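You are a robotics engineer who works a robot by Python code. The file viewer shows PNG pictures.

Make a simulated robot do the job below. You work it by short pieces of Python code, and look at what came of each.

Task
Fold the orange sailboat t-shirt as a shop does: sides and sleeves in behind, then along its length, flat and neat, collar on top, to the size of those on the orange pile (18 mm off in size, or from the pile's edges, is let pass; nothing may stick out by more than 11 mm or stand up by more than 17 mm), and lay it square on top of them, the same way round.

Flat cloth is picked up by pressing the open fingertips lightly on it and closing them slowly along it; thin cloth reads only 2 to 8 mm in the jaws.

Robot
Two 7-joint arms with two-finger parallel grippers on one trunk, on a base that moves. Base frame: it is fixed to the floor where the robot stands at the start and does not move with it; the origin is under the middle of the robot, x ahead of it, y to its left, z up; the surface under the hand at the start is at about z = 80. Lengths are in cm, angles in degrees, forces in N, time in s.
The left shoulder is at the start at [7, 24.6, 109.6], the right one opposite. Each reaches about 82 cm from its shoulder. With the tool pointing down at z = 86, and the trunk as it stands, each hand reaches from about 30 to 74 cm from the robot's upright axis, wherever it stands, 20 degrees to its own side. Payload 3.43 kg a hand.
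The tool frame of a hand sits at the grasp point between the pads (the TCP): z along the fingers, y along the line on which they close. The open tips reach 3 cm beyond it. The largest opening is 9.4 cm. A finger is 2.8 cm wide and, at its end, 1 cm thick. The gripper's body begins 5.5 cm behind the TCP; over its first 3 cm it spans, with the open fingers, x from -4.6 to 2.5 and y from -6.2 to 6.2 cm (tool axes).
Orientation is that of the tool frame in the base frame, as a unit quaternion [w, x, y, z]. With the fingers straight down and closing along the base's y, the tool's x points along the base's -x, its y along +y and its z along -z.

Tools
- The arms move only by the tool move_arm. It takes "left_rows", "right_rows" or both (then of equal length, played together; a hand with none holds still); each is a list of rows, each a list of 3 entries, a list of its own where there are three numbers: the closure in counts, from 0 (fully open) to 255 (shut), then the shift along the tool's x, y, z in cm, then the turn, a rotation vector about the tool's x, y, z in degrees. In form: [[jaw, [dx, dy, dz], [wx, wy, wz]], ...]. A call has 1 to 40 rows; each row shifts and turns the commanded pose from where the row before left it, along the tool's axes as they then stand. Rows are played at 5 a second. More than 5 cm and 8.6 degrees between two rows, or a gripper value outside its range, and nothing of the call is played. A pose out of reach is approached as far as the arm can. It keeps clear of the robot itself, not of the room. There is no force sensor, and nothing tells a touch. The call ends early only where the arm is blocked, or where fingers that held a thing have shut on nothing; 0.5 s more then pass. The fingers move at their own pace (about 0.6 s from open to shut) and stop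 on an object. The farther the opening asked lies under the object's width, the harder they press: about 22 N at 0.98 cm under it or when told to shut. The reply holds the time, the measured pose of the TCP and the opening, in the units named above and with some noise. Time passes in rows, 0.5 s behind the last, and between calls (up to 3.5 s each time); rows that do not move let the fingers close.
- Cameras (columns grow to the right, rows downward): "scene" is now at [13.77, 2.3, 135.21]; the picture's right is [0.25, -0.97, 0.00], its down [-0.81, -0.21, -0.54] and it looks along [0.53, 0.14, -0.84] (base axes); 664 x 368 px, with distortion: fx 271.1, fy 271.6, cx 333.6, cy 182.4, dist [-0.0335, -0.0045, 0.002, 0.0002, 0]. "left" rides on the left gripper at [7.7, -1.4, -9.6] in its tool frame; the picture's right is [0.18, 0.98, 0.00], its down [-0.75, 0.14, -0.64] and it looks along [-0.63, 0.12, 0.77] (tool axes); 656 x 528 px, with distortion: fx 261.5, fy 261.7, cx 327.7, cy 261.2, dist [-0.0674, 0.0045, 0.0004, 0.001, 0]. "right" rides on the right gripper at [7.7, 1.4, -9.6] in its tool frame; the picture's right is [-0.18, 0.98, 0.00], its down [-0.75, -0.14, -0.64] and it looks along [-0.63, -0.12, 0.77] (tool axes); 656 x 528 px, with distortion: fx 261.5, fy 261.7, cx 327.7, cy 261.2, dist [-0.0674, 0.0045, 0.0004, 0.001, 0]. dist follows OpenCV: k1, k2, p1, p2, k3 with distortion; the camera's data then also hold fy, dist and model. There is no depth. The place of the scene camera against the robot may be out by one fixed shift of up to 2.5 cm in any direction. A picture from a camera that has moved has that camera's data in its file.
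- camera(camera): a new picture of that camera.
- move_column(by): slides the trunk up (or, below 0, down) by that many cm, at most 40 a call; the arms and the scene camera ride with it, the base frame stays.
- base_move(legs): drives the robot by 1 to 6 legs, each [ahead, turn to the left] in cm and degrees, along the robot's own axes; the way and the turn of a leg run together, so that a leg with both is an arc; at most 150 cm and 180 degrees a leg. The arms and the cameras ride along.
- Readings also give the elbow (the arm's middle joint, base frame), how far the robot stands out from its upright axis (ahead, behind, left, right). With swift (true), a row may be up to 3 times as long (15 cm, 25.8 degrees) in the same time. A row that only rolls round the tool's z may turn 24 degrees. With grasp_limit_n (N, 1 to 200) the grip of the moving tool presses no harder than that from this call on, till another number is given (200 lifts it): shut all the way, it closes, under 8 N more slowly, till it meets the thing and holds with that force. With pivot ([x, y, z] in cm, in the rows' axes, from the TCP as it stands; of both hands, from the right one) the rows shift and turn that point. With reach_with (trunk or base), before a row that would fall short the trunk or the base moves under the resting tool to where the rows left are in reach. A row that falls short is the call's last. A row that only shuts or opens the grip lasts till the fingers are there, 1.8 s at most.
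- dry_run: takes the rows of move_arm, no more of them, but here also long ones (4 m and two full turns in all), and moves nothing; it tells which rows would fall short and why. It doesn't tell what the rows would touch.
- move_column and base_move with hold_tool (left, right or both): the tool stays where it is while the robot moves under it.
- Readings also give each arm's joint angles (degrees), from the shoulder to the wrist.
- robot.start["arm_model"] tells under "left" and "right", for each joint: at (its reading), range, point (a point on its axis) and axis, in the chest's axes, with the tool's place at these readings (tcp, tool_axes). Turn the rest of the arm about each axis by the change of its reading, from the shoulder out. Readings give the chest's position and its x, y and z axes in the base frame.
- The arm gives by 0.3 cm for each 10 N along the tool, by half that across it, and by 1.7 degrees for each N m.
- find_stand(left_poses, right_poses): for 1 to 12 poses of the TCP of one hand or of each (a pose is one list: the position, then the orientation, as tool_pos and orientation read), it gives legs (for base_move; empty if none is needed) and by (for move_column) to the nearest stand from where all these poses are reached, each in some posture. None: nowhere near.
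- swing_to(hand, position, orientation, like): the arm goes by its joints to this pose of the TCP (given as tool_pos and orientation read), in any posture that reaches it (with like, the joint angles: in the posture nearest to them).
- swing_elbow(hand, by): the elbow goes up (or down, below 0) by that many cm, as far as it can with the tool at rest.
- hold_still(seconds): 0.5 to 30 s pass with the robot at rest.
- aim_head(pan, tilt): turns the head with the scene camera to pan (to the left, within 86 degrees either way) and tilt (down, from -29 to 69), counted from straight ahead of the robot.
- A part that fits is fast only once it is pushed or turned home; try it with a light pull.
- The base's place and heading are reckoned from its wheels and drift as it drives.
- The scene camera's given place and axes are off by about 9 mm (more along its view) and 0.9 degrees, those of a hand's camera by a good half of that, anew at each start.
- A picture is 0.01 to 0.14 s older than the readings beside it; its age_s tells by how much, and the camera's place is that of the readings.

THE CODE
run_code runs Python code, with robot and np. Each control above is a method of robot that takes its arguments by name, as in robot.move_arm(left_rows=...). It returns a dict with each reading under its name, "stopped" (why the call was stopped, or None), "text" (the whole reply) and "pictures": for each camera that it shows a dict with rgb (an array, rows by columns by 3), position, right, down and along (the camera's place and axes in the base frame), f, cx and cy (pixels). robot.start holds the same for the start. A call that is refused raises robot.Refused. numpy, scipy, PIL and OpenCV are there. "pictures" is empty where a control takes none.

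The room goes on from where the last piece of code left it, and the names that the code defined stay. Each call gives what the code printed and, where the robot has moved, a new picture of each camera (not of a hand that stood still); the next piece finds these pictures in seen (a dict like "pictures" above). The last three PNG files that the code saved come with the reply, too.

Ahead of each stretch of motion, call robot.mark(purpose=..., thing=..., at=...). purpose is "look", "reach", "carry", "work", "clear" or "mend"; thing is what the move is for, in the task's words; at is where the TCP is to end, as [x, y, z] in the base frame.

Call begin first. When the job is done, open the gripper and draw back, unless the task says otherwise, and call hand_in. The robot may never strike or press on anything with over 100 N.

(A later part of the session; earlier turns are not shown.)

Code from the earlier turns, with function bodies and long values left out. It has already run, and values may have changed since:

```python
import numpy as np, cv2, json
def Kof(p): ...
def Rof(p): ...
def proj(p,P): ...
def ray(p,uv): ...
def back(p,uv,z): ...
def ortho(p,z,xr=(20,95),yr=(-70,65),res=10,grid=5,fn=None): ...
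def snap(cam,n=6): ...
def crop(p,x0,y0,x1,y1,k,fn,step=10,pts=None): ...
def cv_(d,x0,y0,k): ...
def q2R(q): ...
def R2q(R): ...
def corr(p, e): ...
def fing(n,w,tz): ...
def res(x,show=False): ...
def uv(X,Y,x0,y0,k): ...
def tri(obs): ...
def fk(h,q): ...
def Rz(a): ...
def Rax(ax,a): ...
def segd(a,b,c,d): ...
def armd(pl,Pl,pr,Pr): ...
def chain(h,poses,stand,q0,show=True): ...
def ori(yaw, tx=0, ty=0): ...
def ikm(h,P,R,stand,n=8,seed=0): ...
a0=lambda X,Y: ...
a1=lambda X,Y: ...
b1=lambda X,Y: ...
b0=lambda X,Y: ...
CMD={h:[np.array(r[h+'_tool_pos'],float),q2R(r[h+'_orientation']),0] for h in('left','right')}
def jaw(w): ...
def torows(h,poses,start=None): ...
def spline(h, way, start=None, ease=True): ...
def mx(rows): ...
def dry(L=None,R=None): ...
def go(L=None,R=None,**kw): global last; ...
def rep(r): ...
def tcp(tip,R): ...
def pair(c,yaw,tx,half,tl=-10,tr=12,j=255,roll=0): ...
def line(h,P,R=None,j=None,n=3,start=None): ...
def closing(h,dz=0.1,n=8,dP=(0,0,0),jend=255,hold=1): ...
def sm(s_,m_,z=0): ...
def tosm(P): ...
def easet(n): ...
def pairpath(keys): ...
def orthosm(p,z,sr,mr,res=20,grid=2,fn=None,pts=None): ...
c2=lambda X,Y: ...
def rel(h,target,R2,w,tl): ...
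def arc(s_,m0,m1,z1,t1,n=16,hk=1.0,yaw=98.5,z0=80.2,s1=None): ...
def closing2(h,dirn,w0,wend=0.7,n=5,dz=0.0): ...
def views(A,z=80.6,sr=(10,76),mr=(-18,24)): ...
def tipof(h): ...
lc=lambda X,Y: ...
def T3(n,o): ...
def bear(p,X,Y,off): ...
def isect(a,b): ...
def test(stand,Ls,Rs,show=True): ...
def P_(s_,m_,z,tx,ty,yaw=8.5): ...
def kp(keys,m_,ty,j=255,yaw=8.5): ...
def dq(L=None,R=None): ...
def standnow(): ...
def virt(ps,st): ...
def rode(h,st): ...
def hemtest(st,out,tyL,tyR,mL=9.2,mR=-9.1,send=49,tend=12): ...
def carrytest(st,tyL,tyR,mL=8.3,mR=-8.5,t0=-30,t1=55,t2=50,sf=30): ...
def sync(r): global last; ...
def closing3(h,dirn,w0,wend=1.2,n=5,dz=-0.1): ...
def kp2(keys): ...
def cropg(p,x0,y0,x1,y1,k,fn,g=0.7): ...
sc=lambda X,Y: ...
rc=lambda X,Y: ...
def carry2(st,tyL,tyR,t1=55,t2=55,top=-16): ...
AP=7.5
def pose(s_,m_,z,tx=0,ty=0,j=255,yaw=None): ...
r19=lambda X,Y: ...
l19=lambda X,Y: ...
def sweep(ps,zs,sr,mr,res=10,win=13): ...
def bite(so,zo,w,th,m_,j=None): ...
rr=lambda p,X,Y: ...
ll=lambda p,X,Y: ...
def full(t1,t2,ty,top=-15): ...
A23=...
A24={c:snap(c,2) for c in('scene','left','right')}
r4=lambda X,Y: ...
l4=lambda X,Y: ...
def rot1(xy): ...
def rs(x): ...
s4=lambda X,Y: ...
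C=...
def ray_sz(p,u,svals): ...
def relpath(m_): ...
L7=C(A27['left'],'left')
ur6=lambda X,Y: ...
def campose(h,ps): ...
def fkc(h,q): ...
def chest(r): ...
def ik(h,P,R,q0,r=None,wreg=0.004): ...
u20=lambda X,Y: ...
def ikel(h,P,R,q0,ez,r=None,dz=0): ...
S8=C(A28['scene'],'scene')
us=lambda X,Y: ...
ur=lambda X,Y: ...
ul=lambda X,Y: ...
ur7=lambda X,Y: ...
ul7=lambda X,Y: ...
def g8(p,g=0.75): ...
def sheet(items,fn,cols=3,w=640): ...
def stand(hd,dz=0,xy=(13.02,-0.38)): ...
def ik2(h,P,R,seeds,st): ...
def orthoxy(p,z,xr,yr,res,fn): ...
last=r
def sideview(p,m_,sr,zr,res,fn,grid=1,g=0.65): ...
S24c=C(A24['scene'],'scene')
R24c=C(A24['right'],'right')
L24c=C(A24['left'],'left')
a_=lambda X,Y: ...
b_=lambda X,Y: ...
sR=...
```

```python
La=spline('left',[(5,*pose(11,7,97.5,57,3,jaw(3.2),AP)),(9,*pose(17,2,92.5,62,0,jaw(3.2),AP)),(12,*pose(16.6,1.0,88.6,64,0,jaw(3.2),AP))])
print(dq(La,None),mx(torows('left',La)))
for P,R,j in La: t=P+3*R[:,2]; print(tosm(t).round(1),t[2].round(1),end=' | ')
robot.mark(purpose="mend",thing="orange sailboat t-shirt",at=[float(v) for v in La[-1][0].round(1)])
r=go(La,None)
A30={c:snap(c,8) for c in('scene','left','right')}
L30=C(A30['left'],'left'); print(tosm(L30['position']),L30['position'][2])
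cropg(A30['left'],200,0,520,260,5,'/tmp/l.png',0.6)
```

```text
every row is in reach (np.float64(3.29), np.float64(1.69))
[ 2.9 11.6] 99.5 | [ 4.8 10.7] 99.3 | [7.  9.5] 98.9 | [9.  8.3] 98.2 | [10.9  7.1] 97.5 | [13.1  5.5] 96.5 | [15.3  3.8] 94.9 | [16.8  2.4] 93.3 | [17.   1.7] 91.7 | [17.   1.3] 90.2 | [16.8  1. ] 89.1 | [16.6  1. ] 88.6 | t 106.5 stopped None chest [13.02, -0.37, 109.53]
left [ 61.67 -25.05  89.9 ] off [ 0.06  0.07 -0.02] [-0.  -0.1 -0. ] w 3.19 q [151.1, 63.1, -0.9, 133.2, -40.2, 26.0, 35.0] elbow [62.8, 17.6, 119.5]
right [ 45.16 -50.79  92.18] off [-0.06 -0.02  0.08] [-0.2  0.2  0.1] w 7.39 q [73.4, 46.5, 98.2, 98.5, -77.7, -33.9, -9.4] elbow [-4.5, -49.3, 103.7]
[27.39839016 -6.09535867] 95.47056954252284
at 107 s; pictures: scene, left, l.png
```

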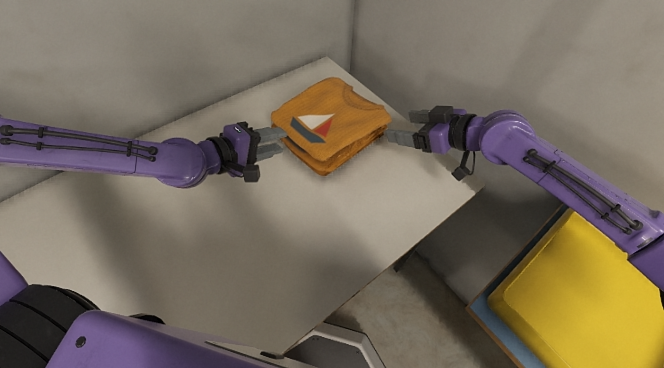

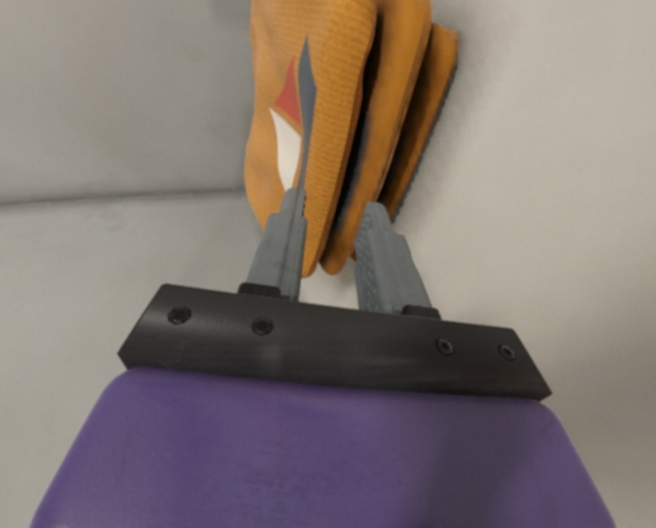

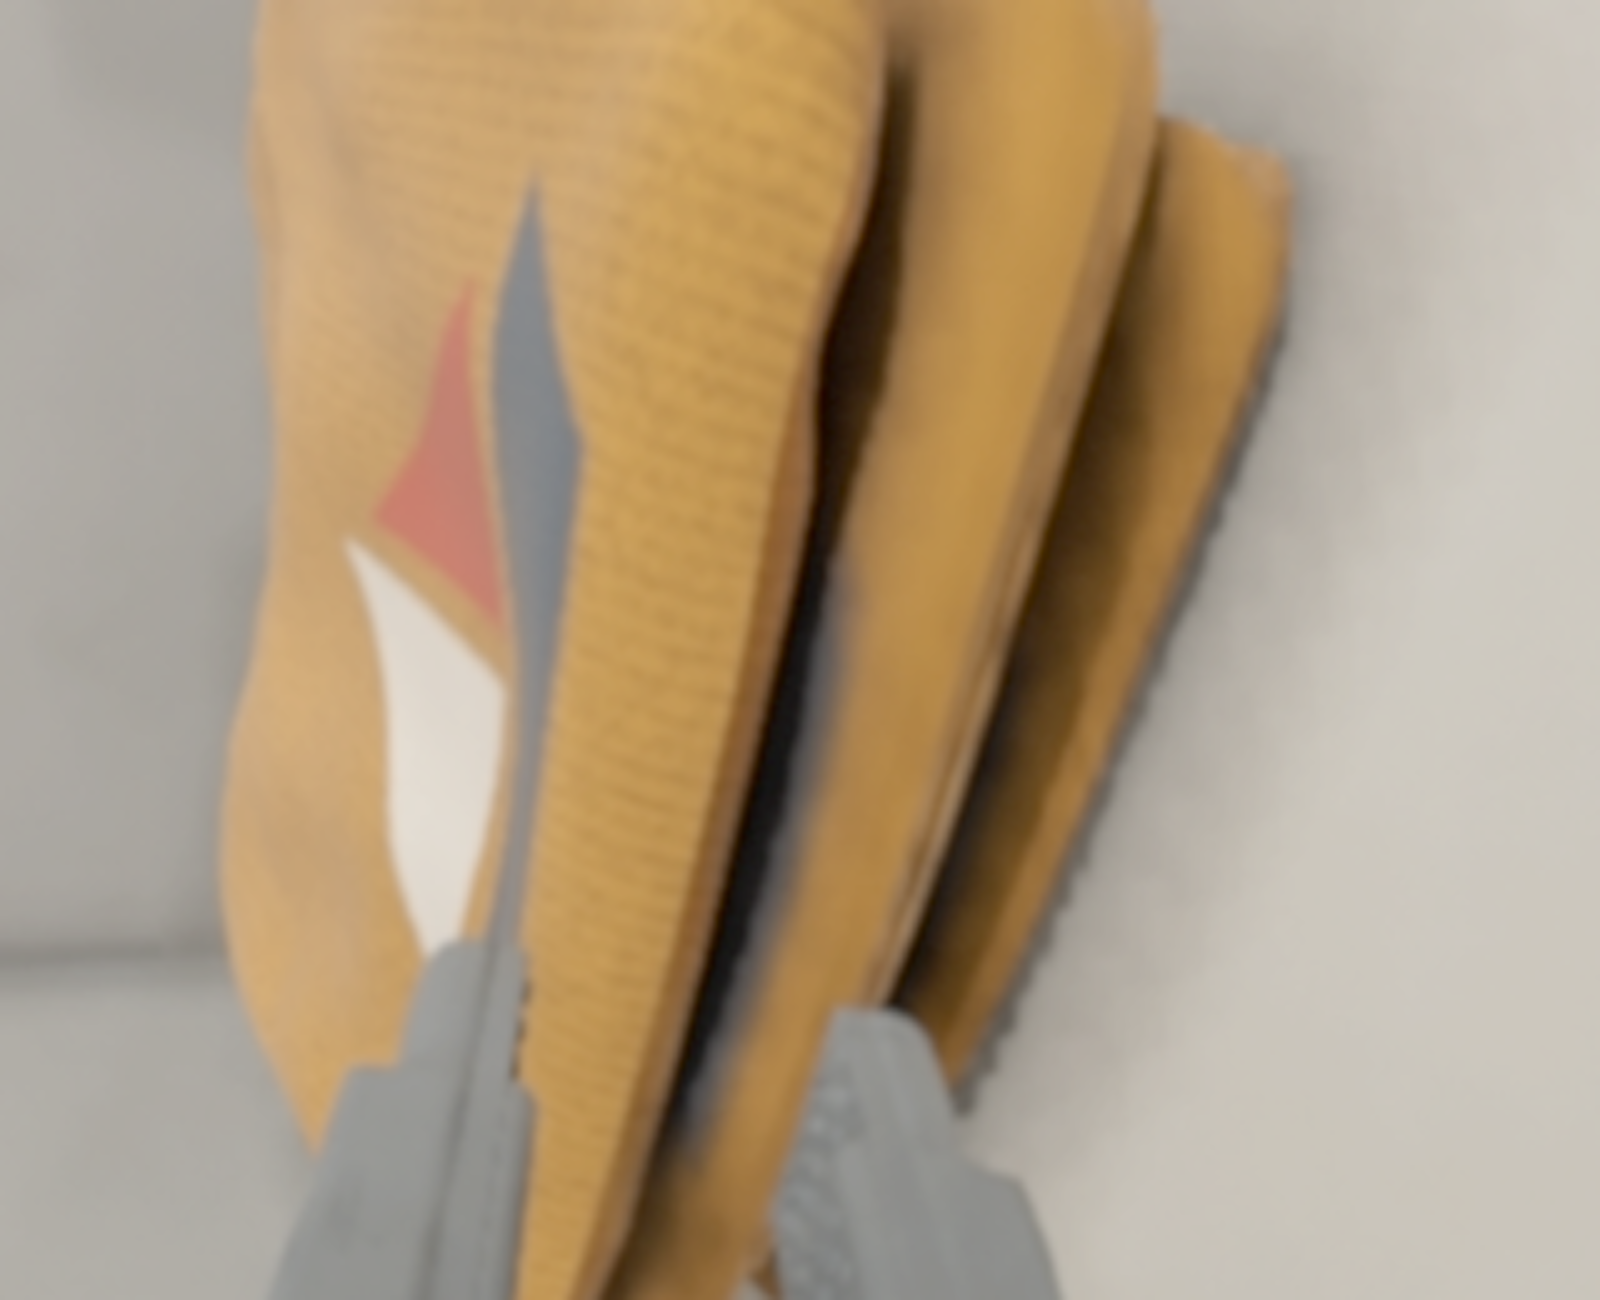

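```python
ul3=lambda X,Y:uv(X,Y,200,0,5)
for nm,u in [('crease',(745,640)),('under',(778,650)),('crease',(700,900)),('under',(722,900)),('under',(680,1050)),('under',(815,480)),('pile edge',(1015,650)),('pile edge',(935,880))]:
    print(nm,ray_sz(L30,ul3(*u),[14.4,14,13.5,13]))
for nm,u in [('L7 fold',ul7(1110,500)),('L7 fold',ul7(1190,280))]: print(nm,ray_sz(L7,u,[14.4,14,13.5,13]))
print('S8',ray_sz(S8,us(330,715),[14.4,14,13.5,13]))
for u in [(260,10),(245,160),(272,450),(262,620),(225,780),(220,880),(250,1030),(318,1160)]:
    print('sil',ray_sz(L30,ul3(*u),[8,4,0,-4,-8]))
```

```text
crease [(14.4, np.float64(-3.0), np.float64(87.2)), (14, np.float64(-2.9), np.float64(87.0)), (13.5, np.float64(-2.8), np.float64(86.7)), (13, np.float64(-2.7), np.float64(86.4))]
under [(14.4, np.float64(-2.9), np.float64(86.8)), (14, np.float64(-2.8), np.float64(86.5)), (13.5, np.float64(-2.7), np.float64(86.2)), (13, np.float64(-2.6), np.float64(85.9))]
crease [(14.4, np.float64(0.0), np.float64(87.1)), (14, np.float64(0.2), np.float64(86.8)), (13.5, np.float64(0.4), np.float64(86.5)), (13, np.float64(0.7), np.float64(86.1))]
under [(14.4, np.float64(0.0), np.float64(86.7)), (14, np.float64(0.2), np.float64(86.5)), (13.5, np.float64(0.4), np.float64(86.1)), (13, np.float64(0.7), np.float64(85.8))]
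under [(14.4, np.float64(2.1), np.float64(86.8)), (14, np.float64(2.4), np.float64(86.6)), (13.5, np.float64(2.7), np.float64(86.2)), (13, np.float64(3.0), np.float64(85.9))]
under [(14.4, np.float64(-4.6), np.float64(86.9)), (14, np.float64(-4.6), np.float64(86.6)), (13.5, np.float64(-4.5), np.float64(86.3)), (13, np.float64(-4.5), np.float64(85.9))]
pile edge [(14.4, np.float64(-3.2), np.float64(83.5)), (14, np.float64(-3.1), np.float64(83.1)), (13.5, np.float64(-3.0), np.float64(82.6)), (13, np.float64(-2.9), np.float64(82.2))]
pile edge [(14.4, np.float64(-0.3), np.float64(83.5)), (14, np.float64(-0.1), np.float64(83.1)), (13.5, np.float64(0.1), np.float64(82.7)), (13, np.float64(0.4), np.float64(82.2))]
L7 fold [(14.4, np.float64(2.3), np.float64(87.3)), (14, np.float64(2.3), np.float64(86.6)), (13.5, np.float64(2.3), np.float64(85.6)), (13, np.float64(2.4), np.float64(84.7))]
L7 fold [(14.4, np.float64(-0.0), np.float64(87.2)), (14, np.float64(-0.1), np.float64(86.4)), (13.5, np.float64(-0.2), np.float64(85.5)), (13, np.float64(-0.3), np.float64(84.6))]
S8 [(14.4, np.float64(-0.6), np.float64(89.0)), (14, np.float64(-0.0), np.float64(88.3)), (13.5, np.float64(0.7), np.float64(87.3)), (13, np.float64(1.5), np.float64(86.4))]
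sil [(8, np.float64(-7.7), np.float64(91.2)), (4, np.float64(-8.0), np.float64(90.3)), (0, np.float64(-8.4), np.float64(89.4)), (-4, np.float64(-8.7), np.float64(88.6)), (-8, np.float64(-9.0), np.float64(87.7))]
sil [(8, np.float64(-6.3), np.float64(91.3)), (4, np.float64(-6.3), np.float64(90.4)), (0, np.float64(-6.4), np.float64(89.6)), (-4, np.float64(-6.4), np.float64(88.7)), (-8, np.float64(-6.4), np.float64(87.9))]
sil [(8, np.float64(-3.3), np.float64(90.9)), (4, np.float64(-2.7), np.float64(89.9)), (0, np.float64(-2.1), np.float64(89.0)), (-4, np.float64(-1.6), np.float64(88.0)), (-8, np.float64(-1.0), np.float64(87.1))]
sil [(8, np.float64(-1.2), np.float64(90.9)), (4, np.float64(-0.2), np.float64(90.0)), (0, np.float64(0.8), np.float64(89.0)), (-4, np.float64(1.8), np.float64(88.1)), (-8, np.float64(2.8), np.float64(87.2))]
sil [(8, np.float64(1.0), np.float64(91.4)), (4, np.float64(2.5), np.float64(90.6)), (0, np.float64(4.0), np.float64(89.7)), (-4, np.float64(5.4), np.float64(88.9)), (-8, np.float64(6.9), np.float64(88.1))]
sil [(8, np.float64(2.6), np.float64(91.5)), (4, np.float64(4.4), np.float64(90.7)), (0, np.float64(6.1), np.float64(89.8)), (-4, np.float64(7.9), np.float64(89.0)), (-8, np.float64(9.7), np.float64(88.2))]
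sil [(8, np.float64(5.2), np.float64(91.0)), (4, np.float64(7.5), np.float64(90.1)), (0, np.float64(9.8), np.float64(89.1)), (-4, np.float64(12.2), np.float64(88.2)), (-8, np.float64(14.5), np.float64(87.3))]
sil [(8, np.float64(8.0), np.float64(89.7)), (4, np.float64(10.9), np.float64(88.6)), (0, np.float64(13.8), np.float64(87.4)), (-4, np.float64(16.7), np.float64(86.2)), (-8, np.float64(19.6), np.float64(85.0))]
at 107 s; pictures: none, as the robot has not moved
```

```python
def bite2(s_lo,z_lo,w,tx,m_,ty=0,j=None):
    # s_lo,z_lo: front edge of the lower pad; tx>0: the lower finger is on the +s side
    t=np.radians(tx); sg=np.sign(tx)
    return pose(s_lo-sg*w/2*np.cos(t),m_,z_lo+w/2*abs(np.sin(t)),tx,ty,jaw(w) if j is None else j,AP)
TX=38; cs=np.cos(np.radians(TX))
La=spline('left',[(5,*bite2(15.3,86.7,4.3,TX,1.0))])
for w in (3.6,2.9,2.2,1.5): La.append(bite2(11.9+w*cs,86.68,w,TX,1.0))
La+=[bite2(11.9+1.0*cs,86.7,0.8,TX,1.0,j=255)]*2
print(dq(La,None),mx(torows('left',La)))
for P,R,j in La:
    w=9.41*(1-j/255); lo=P+3*R[:,2]+R[:,1]*(max(w,.7)/2+1); print(tosm(lo).round(1),lo[2].round(2),end=' | ')
robot.mark(purpose="mend",thing="orange sailboat t-shirt",at=[float(v) for v in La[-1][0].round(1)])
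r=go(La,None)
A31={c:snap(c,4) for c in('scene','left','right')}
a=sideview(C(A31['right'],'right'),-10,(-14,17),(79,92),58,'/tmp/sv.png')
```

```text
every row is in reach (np.float64(1.16), np.float64(7.76))
[17.5  1. ] 86.18 | [17.1  1. ] 86.06 | [16.6  1. ] 86.01 | [16.2  1. ] 86.04 | [16.1  1. ] 86.08 | [15.5  1. ] 86.06 | [15.  1.] 86.06 | [14.4  1. ] 86.06 | [13.9  1. ] 86.06 | [13.4  1. ] 86.12 | [13.4  1. ] 86.12 | t 109.1 stopped None chest [13.0, -0.36, 109.53]
left [ 62.28 -30.1   89.36] off [0.01 0.05 0.05] [ 0.1  0.  -0.1] w 0.62 q [146.6, 25.1, 7.8, 119.2, -7.2, 1.9, 52.2] elbow [56.6, 2.8, 130.0]
right [ 45.14 -50.77  92.19] off [-0.08  0.    0.09] [-0.2  0.2  0.1] w 7.39 q [73.4, 46.4, 98.2, 98.5, -77.7, -33.9, -9.4] elbow [-4.5, -49.3, 103.6]
at 109 s; pictures: scene, left, sv.png
```

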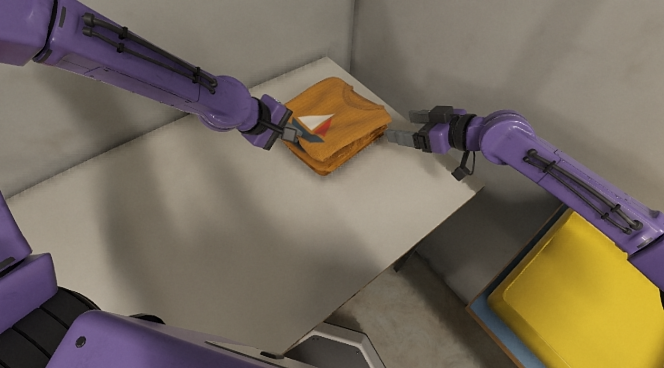

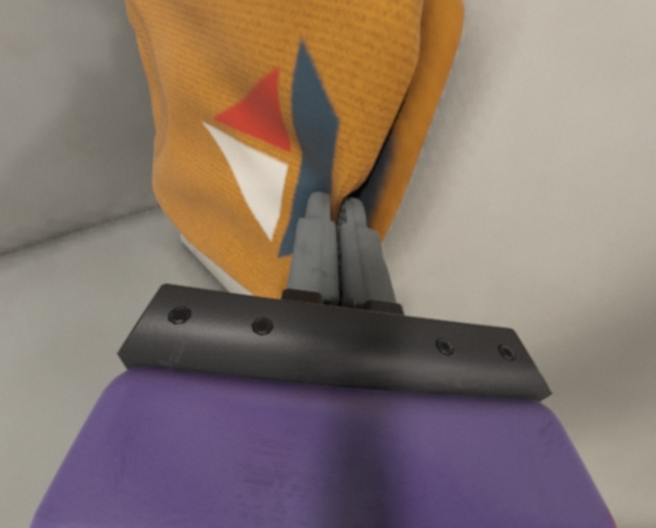

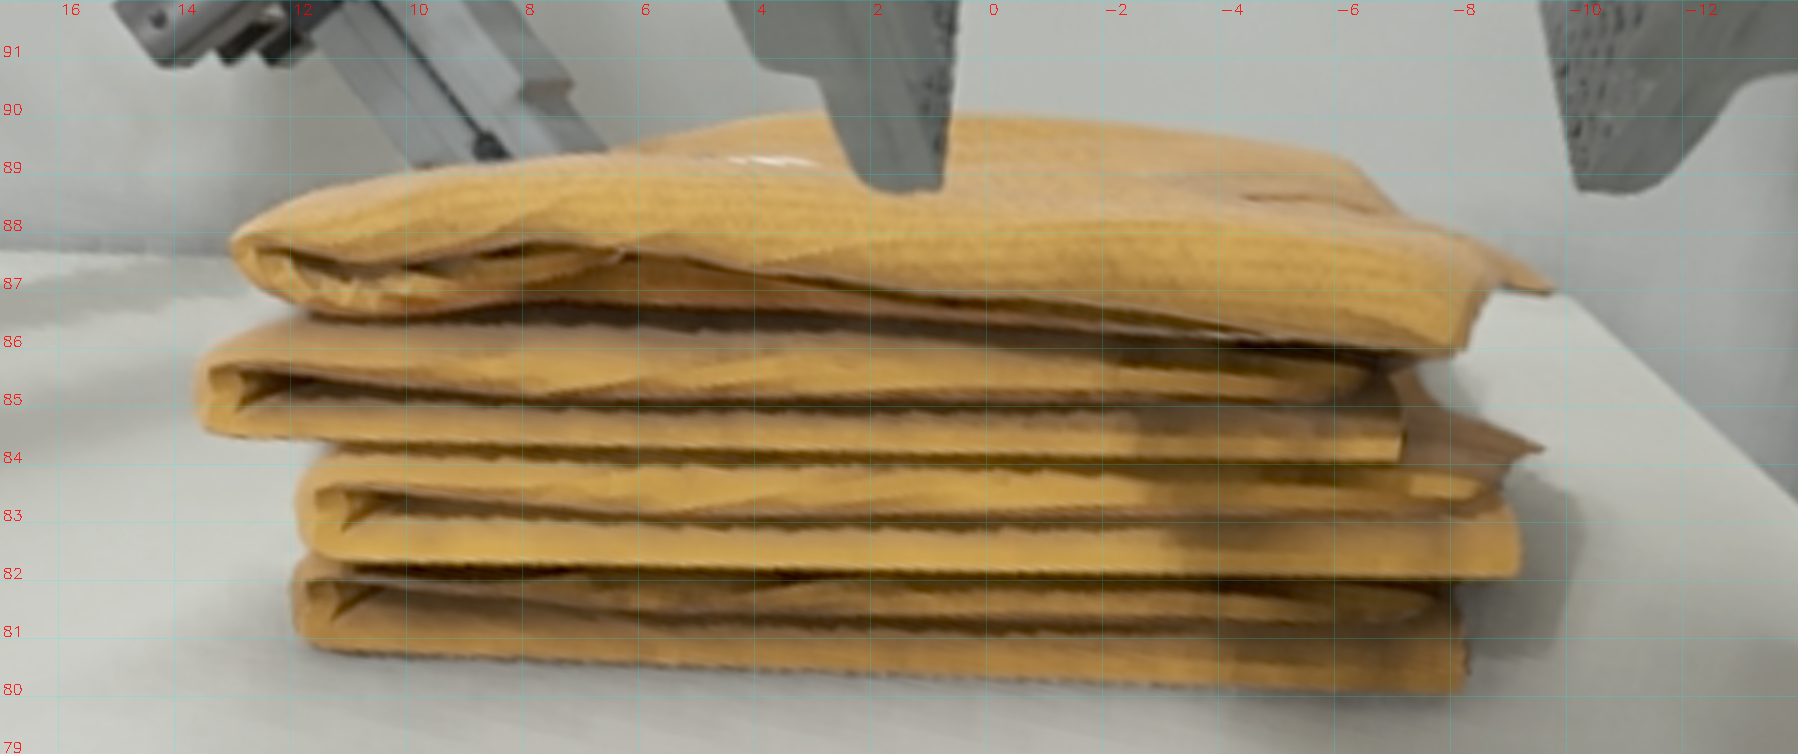

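```python
t0=tipof('left'); s0=tosm(t0)[0]; print(s0,t0[2])
Ld=kp([(0,s0,t0[2],38),(3,14.5,88.2,47),(8,23,88.0,55),(14,34,85.2,52),(21,44.6,81.6,44)],1.0,0,255,AP)
print(dq(Ld,None),mx(torows('left',Ld)))
robot.mark(purpose="mend",thing="orange sailboat t-shirt",at=[float(v) for v in Ld[-1][0].round(1)])
r=go(Ld,None)
A32={c:snap(c,8) for c in('scene','left','right')}
S32=C(A32['scene'],'scene'); R32=C(A32['right'],'right')
orthosm(S32,81.5,(-16,52),(-16,16),26,2,'/tmp/o.png')
cropg(A32['right'],430,0,656,180,7,'/tmp/r.png',0.6)
```

```text
12.372806452164035 86.94626459013027
left hand would fall short: row 10, 11, 12, 13, 14, 15, 16, 18 (row 10: joint 1, 4 at its end (1 is at the shoulder); short by 0.5 cm and 0.0 degrees; the last pose is in reach with the trunk moved by 5.0 cm (np.float64(2.28), np.float64(3.22))
t 111.5 stopped None chest [13.05, -0.36, 109.56]
left [ 60.45 -15.69  89.16] off [  2.41 -17.72   5.4 ] [-10.3  -1.2   0.1] w 0.42 q [169.5, 42.2, -28.9, 144.0, -69.2, 30.4, 68.3] elbow [56.9, 16.5, 129.2]
right [ 45.2  -50.78  92.2 ] off [-0.02 -0.01  0.1 ] [-0.2  0.2  0.1] w 7.39 q [73.4, 46.4, 98.2, 98.4, -77.7, -33.8, -9.5] elbow [-4.4, -49.3, 103.7]
at 112 s; pictures: scene, left, o.png, r.png
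```

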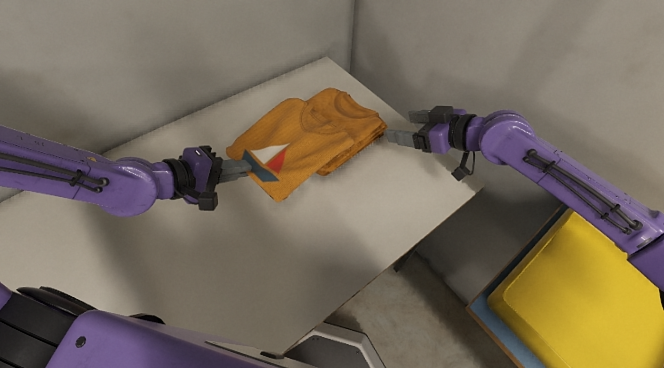

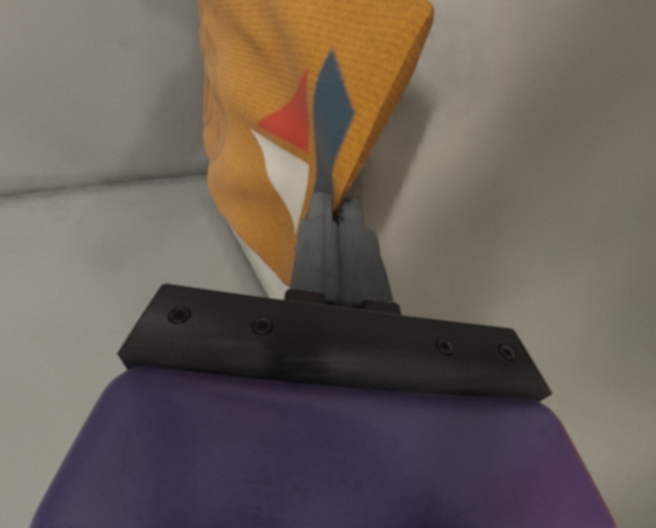

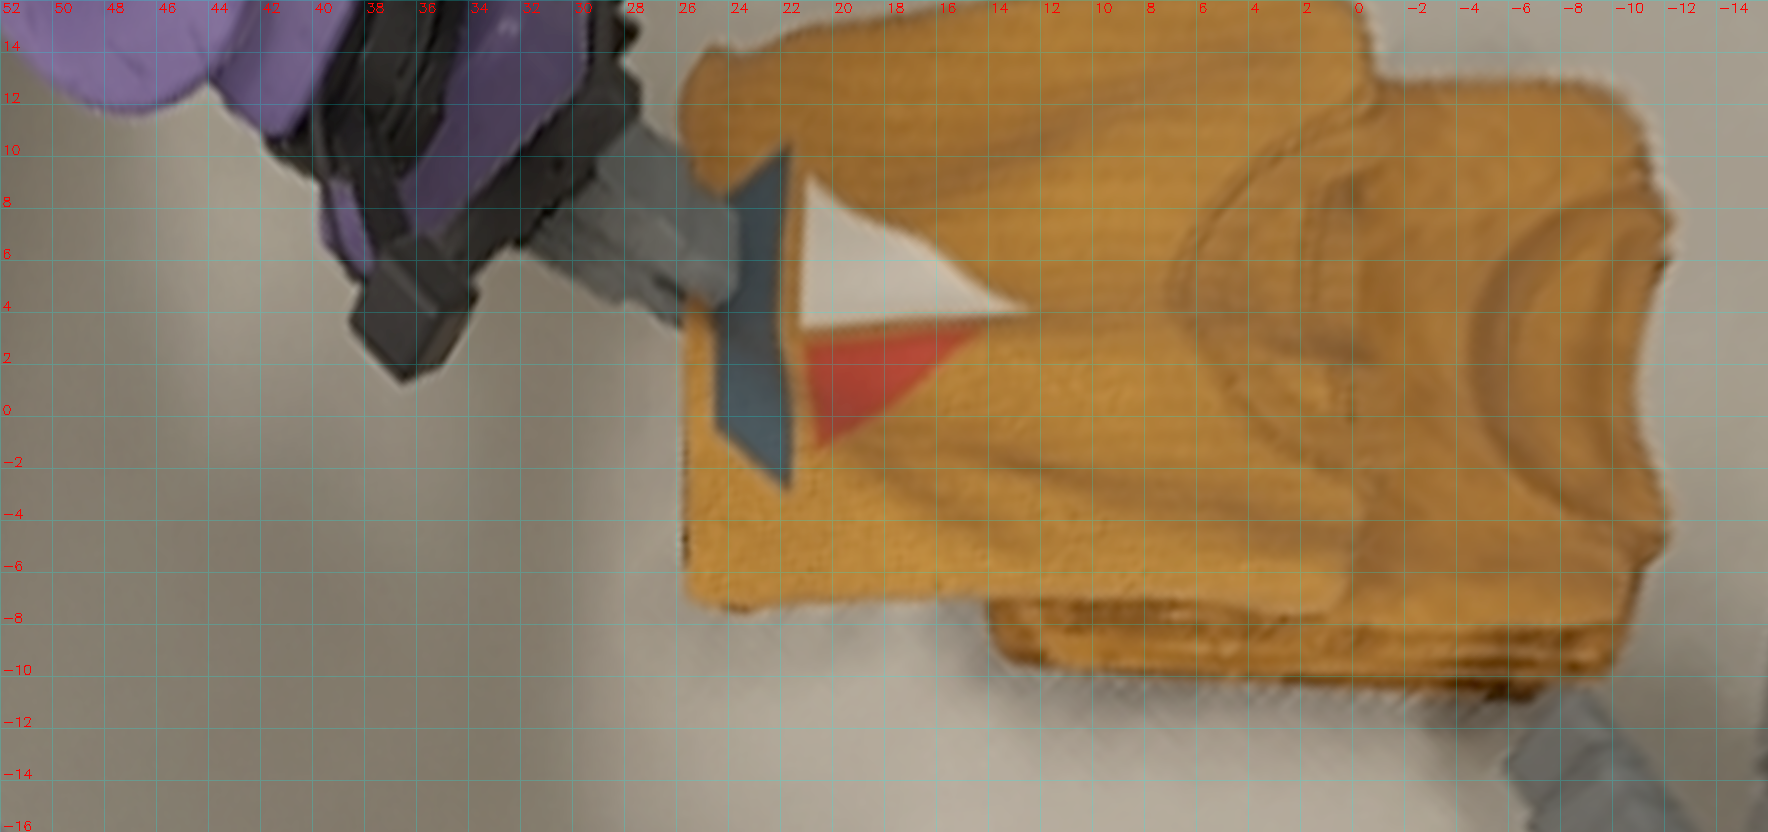

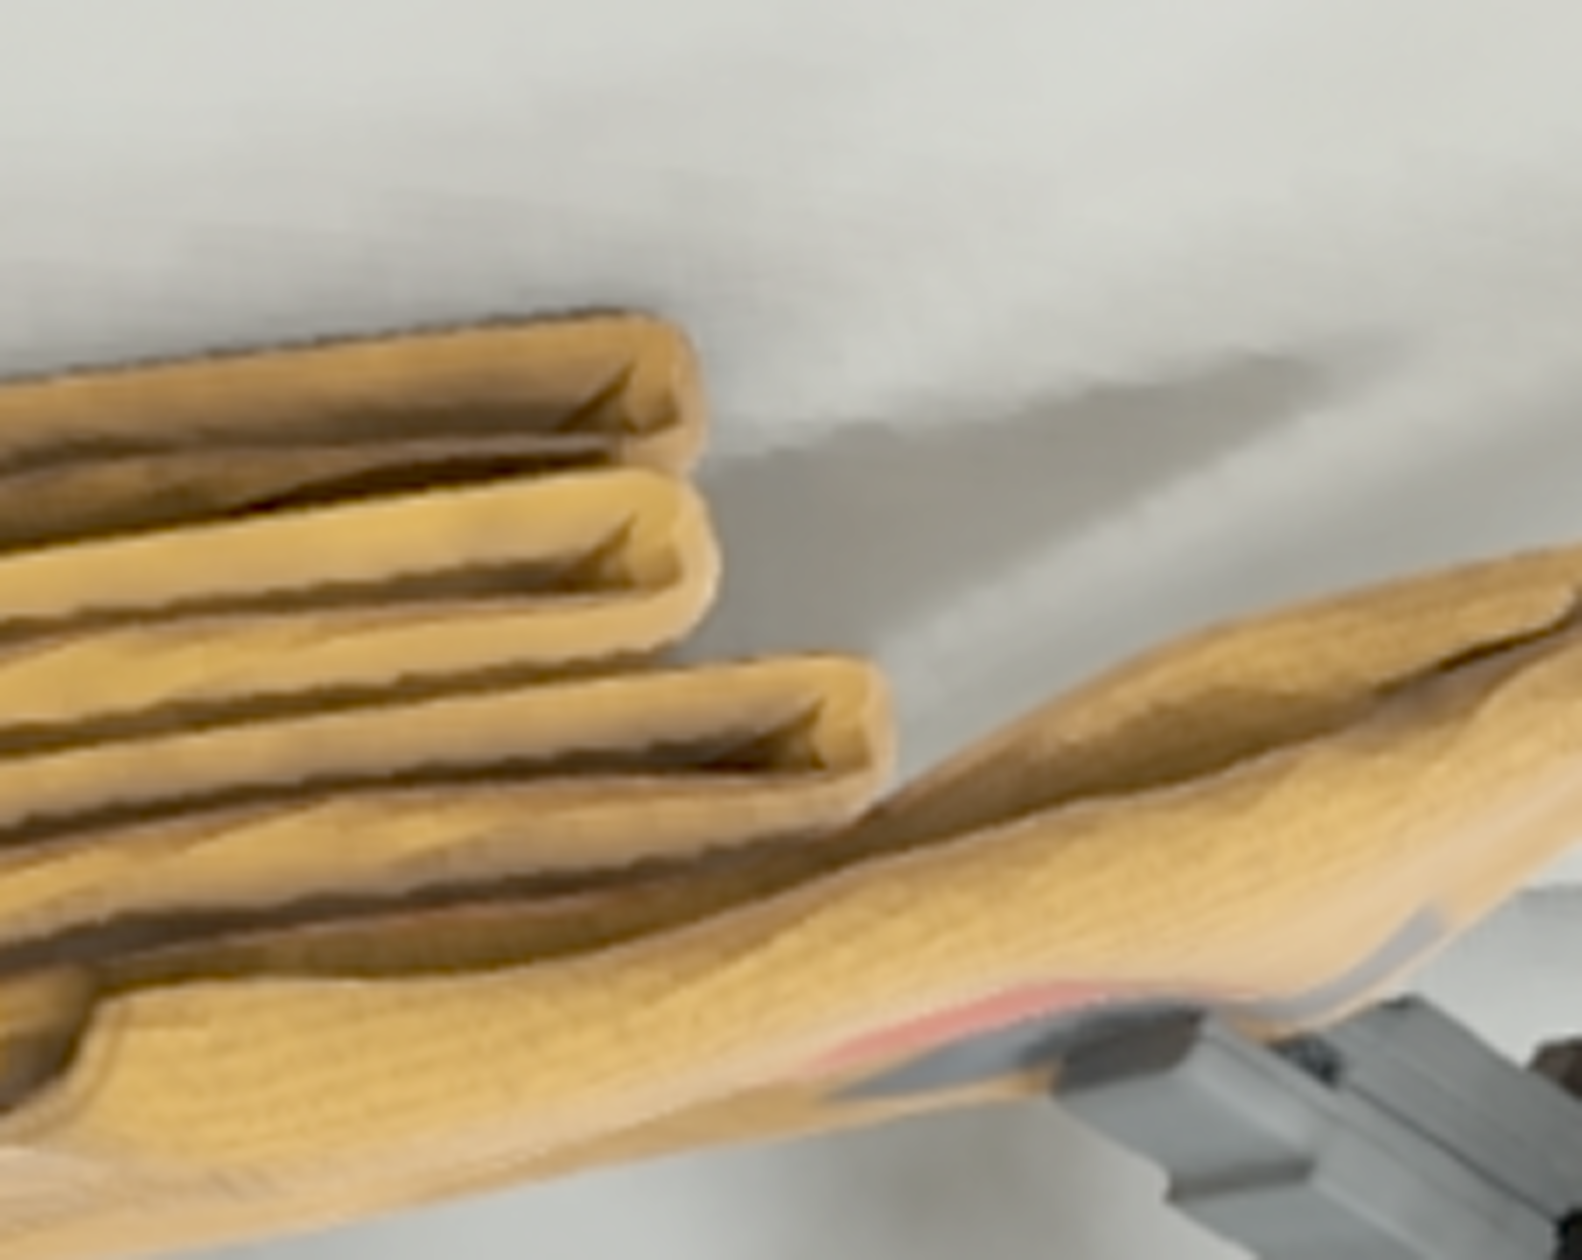

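```python
sync(last); print(tosm(tipof('left')),tipof('left')[2]); print(last['text'][:600])
P32=snap('right',24); R32=C(P32,'right')
sideview(R32,-8,(-2,12),(84,91),130,'/tmp/a.png',1,0.5)
orthosm(S32,86.8,(-13,29),(-14,14),42,2,'/tmp/o.png');
```

```text
[26.35695661  1.07636723] 87.41388202721248
time: 111.5
left_tool_pos: [60.45, -15.69, 89.16]
left_orientation: [0.029, -0.059, 0.887, -0.456]
left_width: 0.42
left_joint angles: [169.5, 42.2, -28.9, 144.0, -69.2, 30.4, 68.3]
left_elbow: [56.9, 16.5, 129.2]
left hand out of reach, approached as far as the arm can: row 10 (row 10: joint 1, 4 at its end (1 is at the shoulder); short by 0.5 cm and 0.0 degrees)
right_tool_pos: [45.2, -50.78, 92.2]
right_orientation: [0.497, -0.058, 0.865, 0.032]
right_width: 7.39
right_joint angles: [73.4, 46.4, 98.2, 98.4, -77.7, -33.8, -9.5]
right_elbow: [-4.4, -49.3, 103.7]
left joints allow a turn about
at 112 s; pictures: a.png, o.png
```

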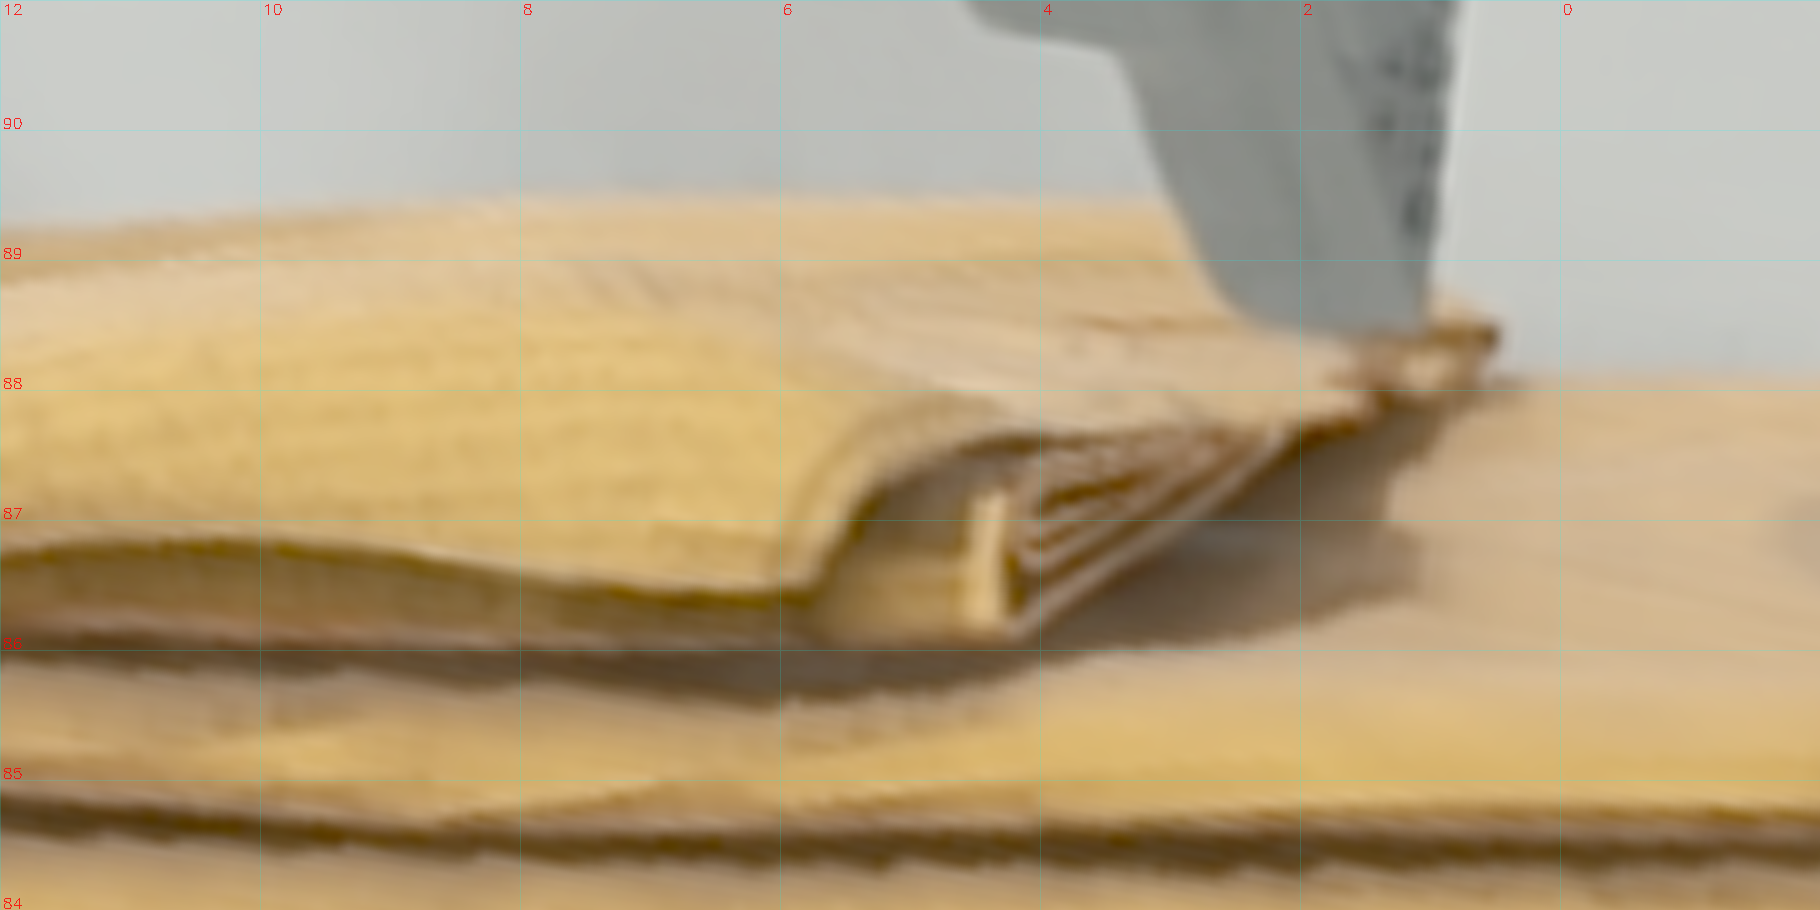

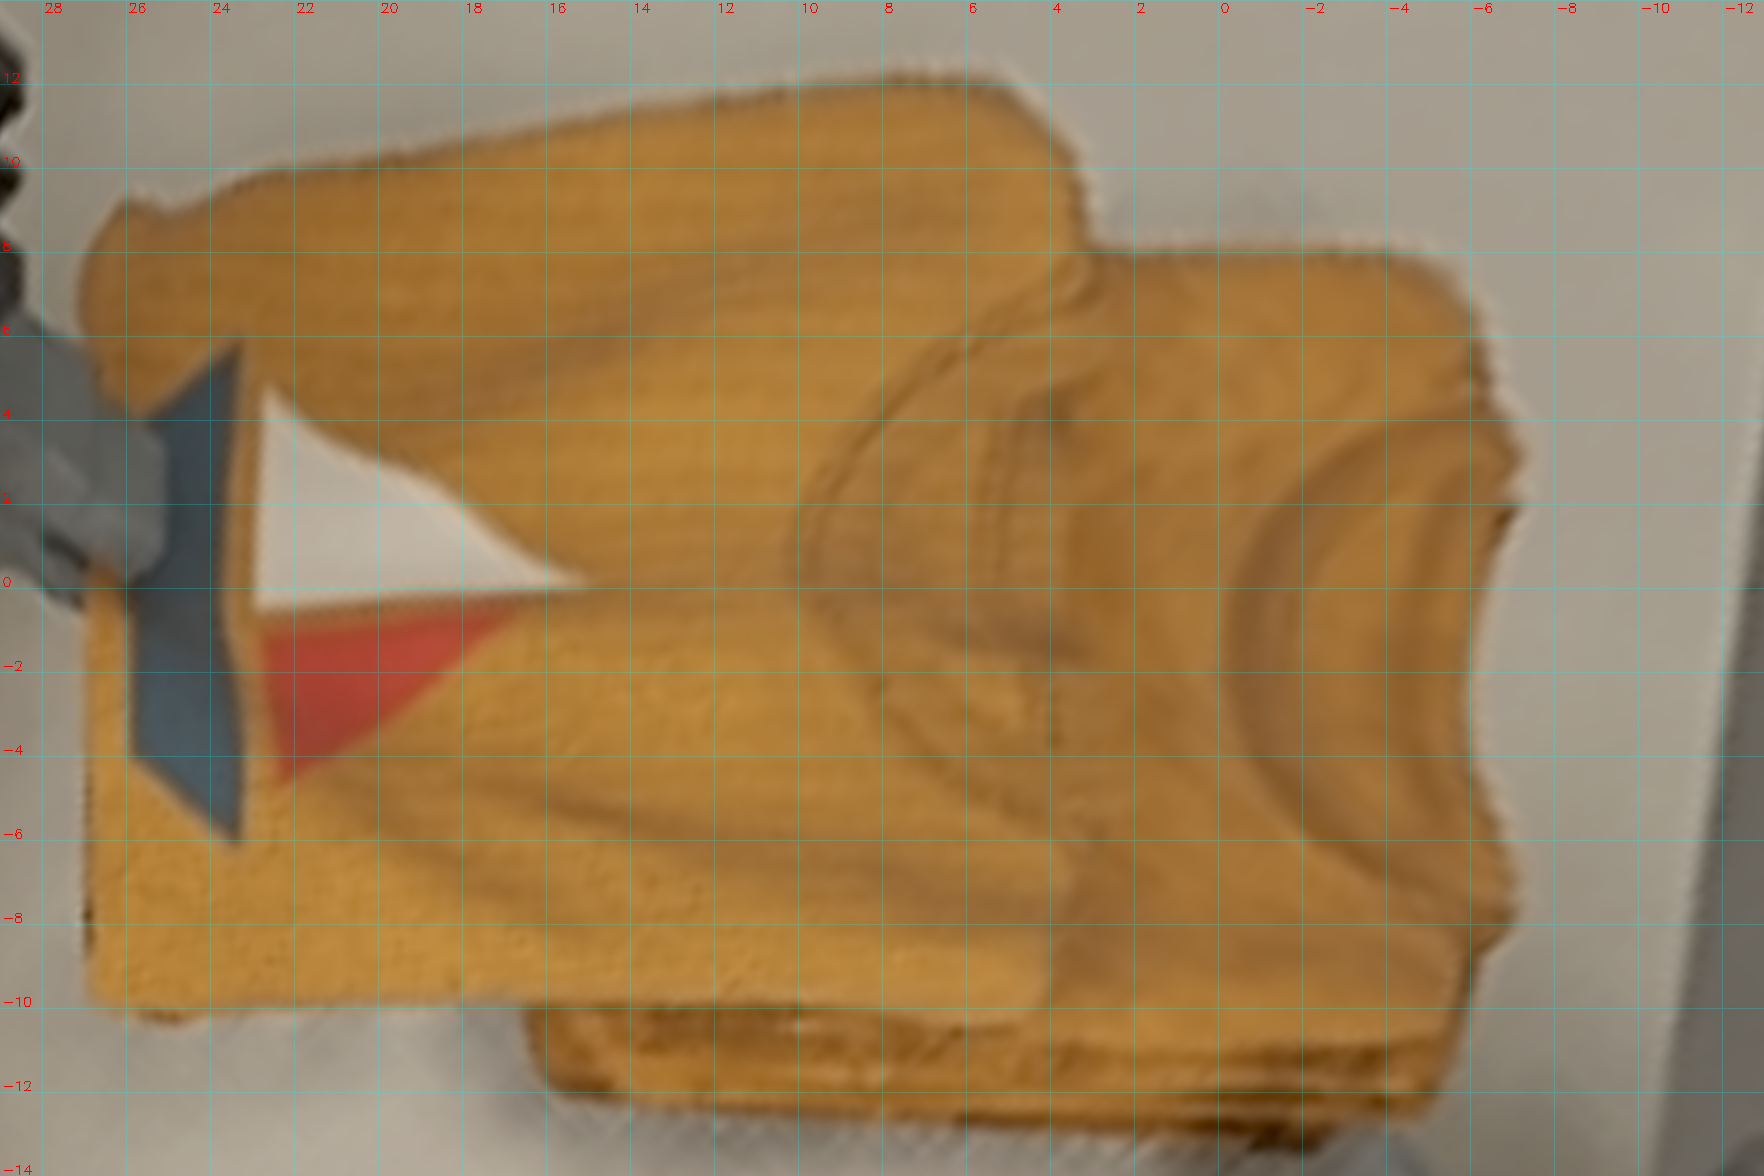

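```python
def gated(L=None,R=None,**kw):
    t=dq(L,R); print(t,{h:mx(torows(h,W)) for h,W in(('left',L),('right',R)) if W})
    if not t.startswith('every row'): raise RuntimeError('not in reach')
    return go(L,R,**kw)
def poseL(s_,m_,z,tx=0,ty=0,j=255,yaw=None):   # left hand rolled half a turn, camera on the far side
    P,R,j=pose(s_,m_,z,tx,ty,j,yaw); return (P,R@Rax([0,0,1],180),j)
def rolled(ps,a): return (ps[0],ps[1]@Rax([0,0,1],a),ps[2])
L1=spline('left',[(6,*pose(28.2,1.0,81.5,32,0,255,AP))])
L1+=[bite2(28.6,81.2,1.7,32,1.0),bite2(29.1,81.1,2.8,31,1.0),bite2(30.2,81.4,3.2,29,1.0),bite2(31.2,83.0,3.4,26,1.0)]
print(dq(L1,None))
for sg in(1,-1):
    L2=spline('left',[(6,*rolled(pose(27,3,91,16,0,jaw(4),AP),sg*42)),(13,*rolled(pose(18,6,94.5,4,0,jaw(4.5),AP),sg*96)),(19,*rolled(pose(11,8,94,-4,0,jaw(4.5),AP),sg*141)),(25,*rolled(pose(7,8.5,92,-10,0,jaw(4.5),AP),sg*179.9))],start=L1[-1])
    R2=spline('right',[(12,*pose(1,-11,93.5,-3,-35,jaw(5.5),AP)),(25,*pose(6,-5.5,91.5,-10,-6,jaw(4.5),AP))])
    R1=[tuple(CMD['right'])]*len(L1)
    print(sg,dq(L1+L2,R1+R2),mx(torows('left',L1+L2)))
    q=np.array(last['left_joint angles'])
    for P,R,j in L1+L2: q,e,pts=ik('left',P,R,q)
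    print(q.round(),e,pts[3].round())
```

```text
every row is in reach
1 every row is in reach (np.float64(1.83), np.float64(8.45))
[ 113.   11.   33.   44.   -5. -105.  -72.] 0.0003254337205757502 [ 57. -10. 119.]
-1 left hand would fall short: row 26, 27, 28, 29, 30, 31, 32, 33, 34 (row 26: the arm would meet the robot's body; short by 1.4 cm and 8.0 degrees; another posture of the arm reaches the last pose (np.float64(1.83), np.float64(8.45))
[137. -23. -22. 107.  88. -37. 172.] 21.634222499918415 [ 41. -13. 127.]
at 112 s; pictures: scene
```

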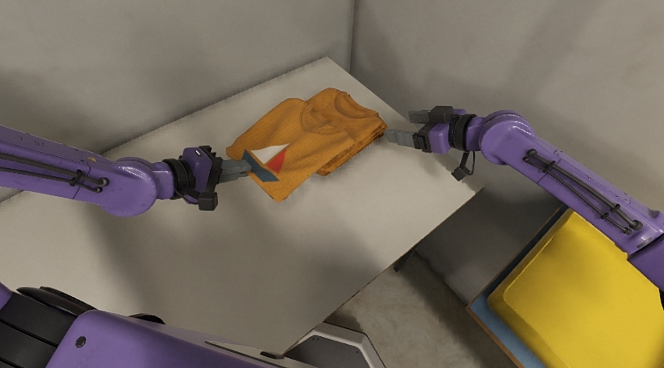

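```python
robot.mark(purpose="mend",thing="orange sailboat t-shirt",at=[float(v) for v in L1[-1][0].round(1)])
r=gated(L1,None)
A33={c:snap(c,12) for c in('scene','left','right')}
S33=C(A33['scene'],'scene'); R33=C(A33['right'],'right')
sideview(R33,-8,(0,16),(83,91),115,'/tmp/a.png',1,0.5)
orthosm(S33,86.8,(-8,32),(-14,14),42,2,'/tmp/o.png');
```

```text
every row is in reach {'left': (np.float64(1.8), np.float64(5.15))}
t 114.7 stopped None chest [13.0, -0.38, 109.56]
left [ 60.08 -13.47  86.46] off [-0.01  0.06  0.02] [-0.2 -0.3 -0.1] w 3.47 q [164.5, 28.8, -16.4, 140.6, -59.0, 0.2, 90.9] elbow [54.2, 10.4, 132.9]
right [ 45.16 -50.79  92.16] off [-0.04 -0.01 -0.04] [0. 0. 0.] w 7.39 q [73.4, 46.4, 98.2, 98.4, -77.7, -33.8, -9.5] elbow [-4.4, -49.3, 103.7]
at 115 s; pictures: scene, left, a.png, o.png
```

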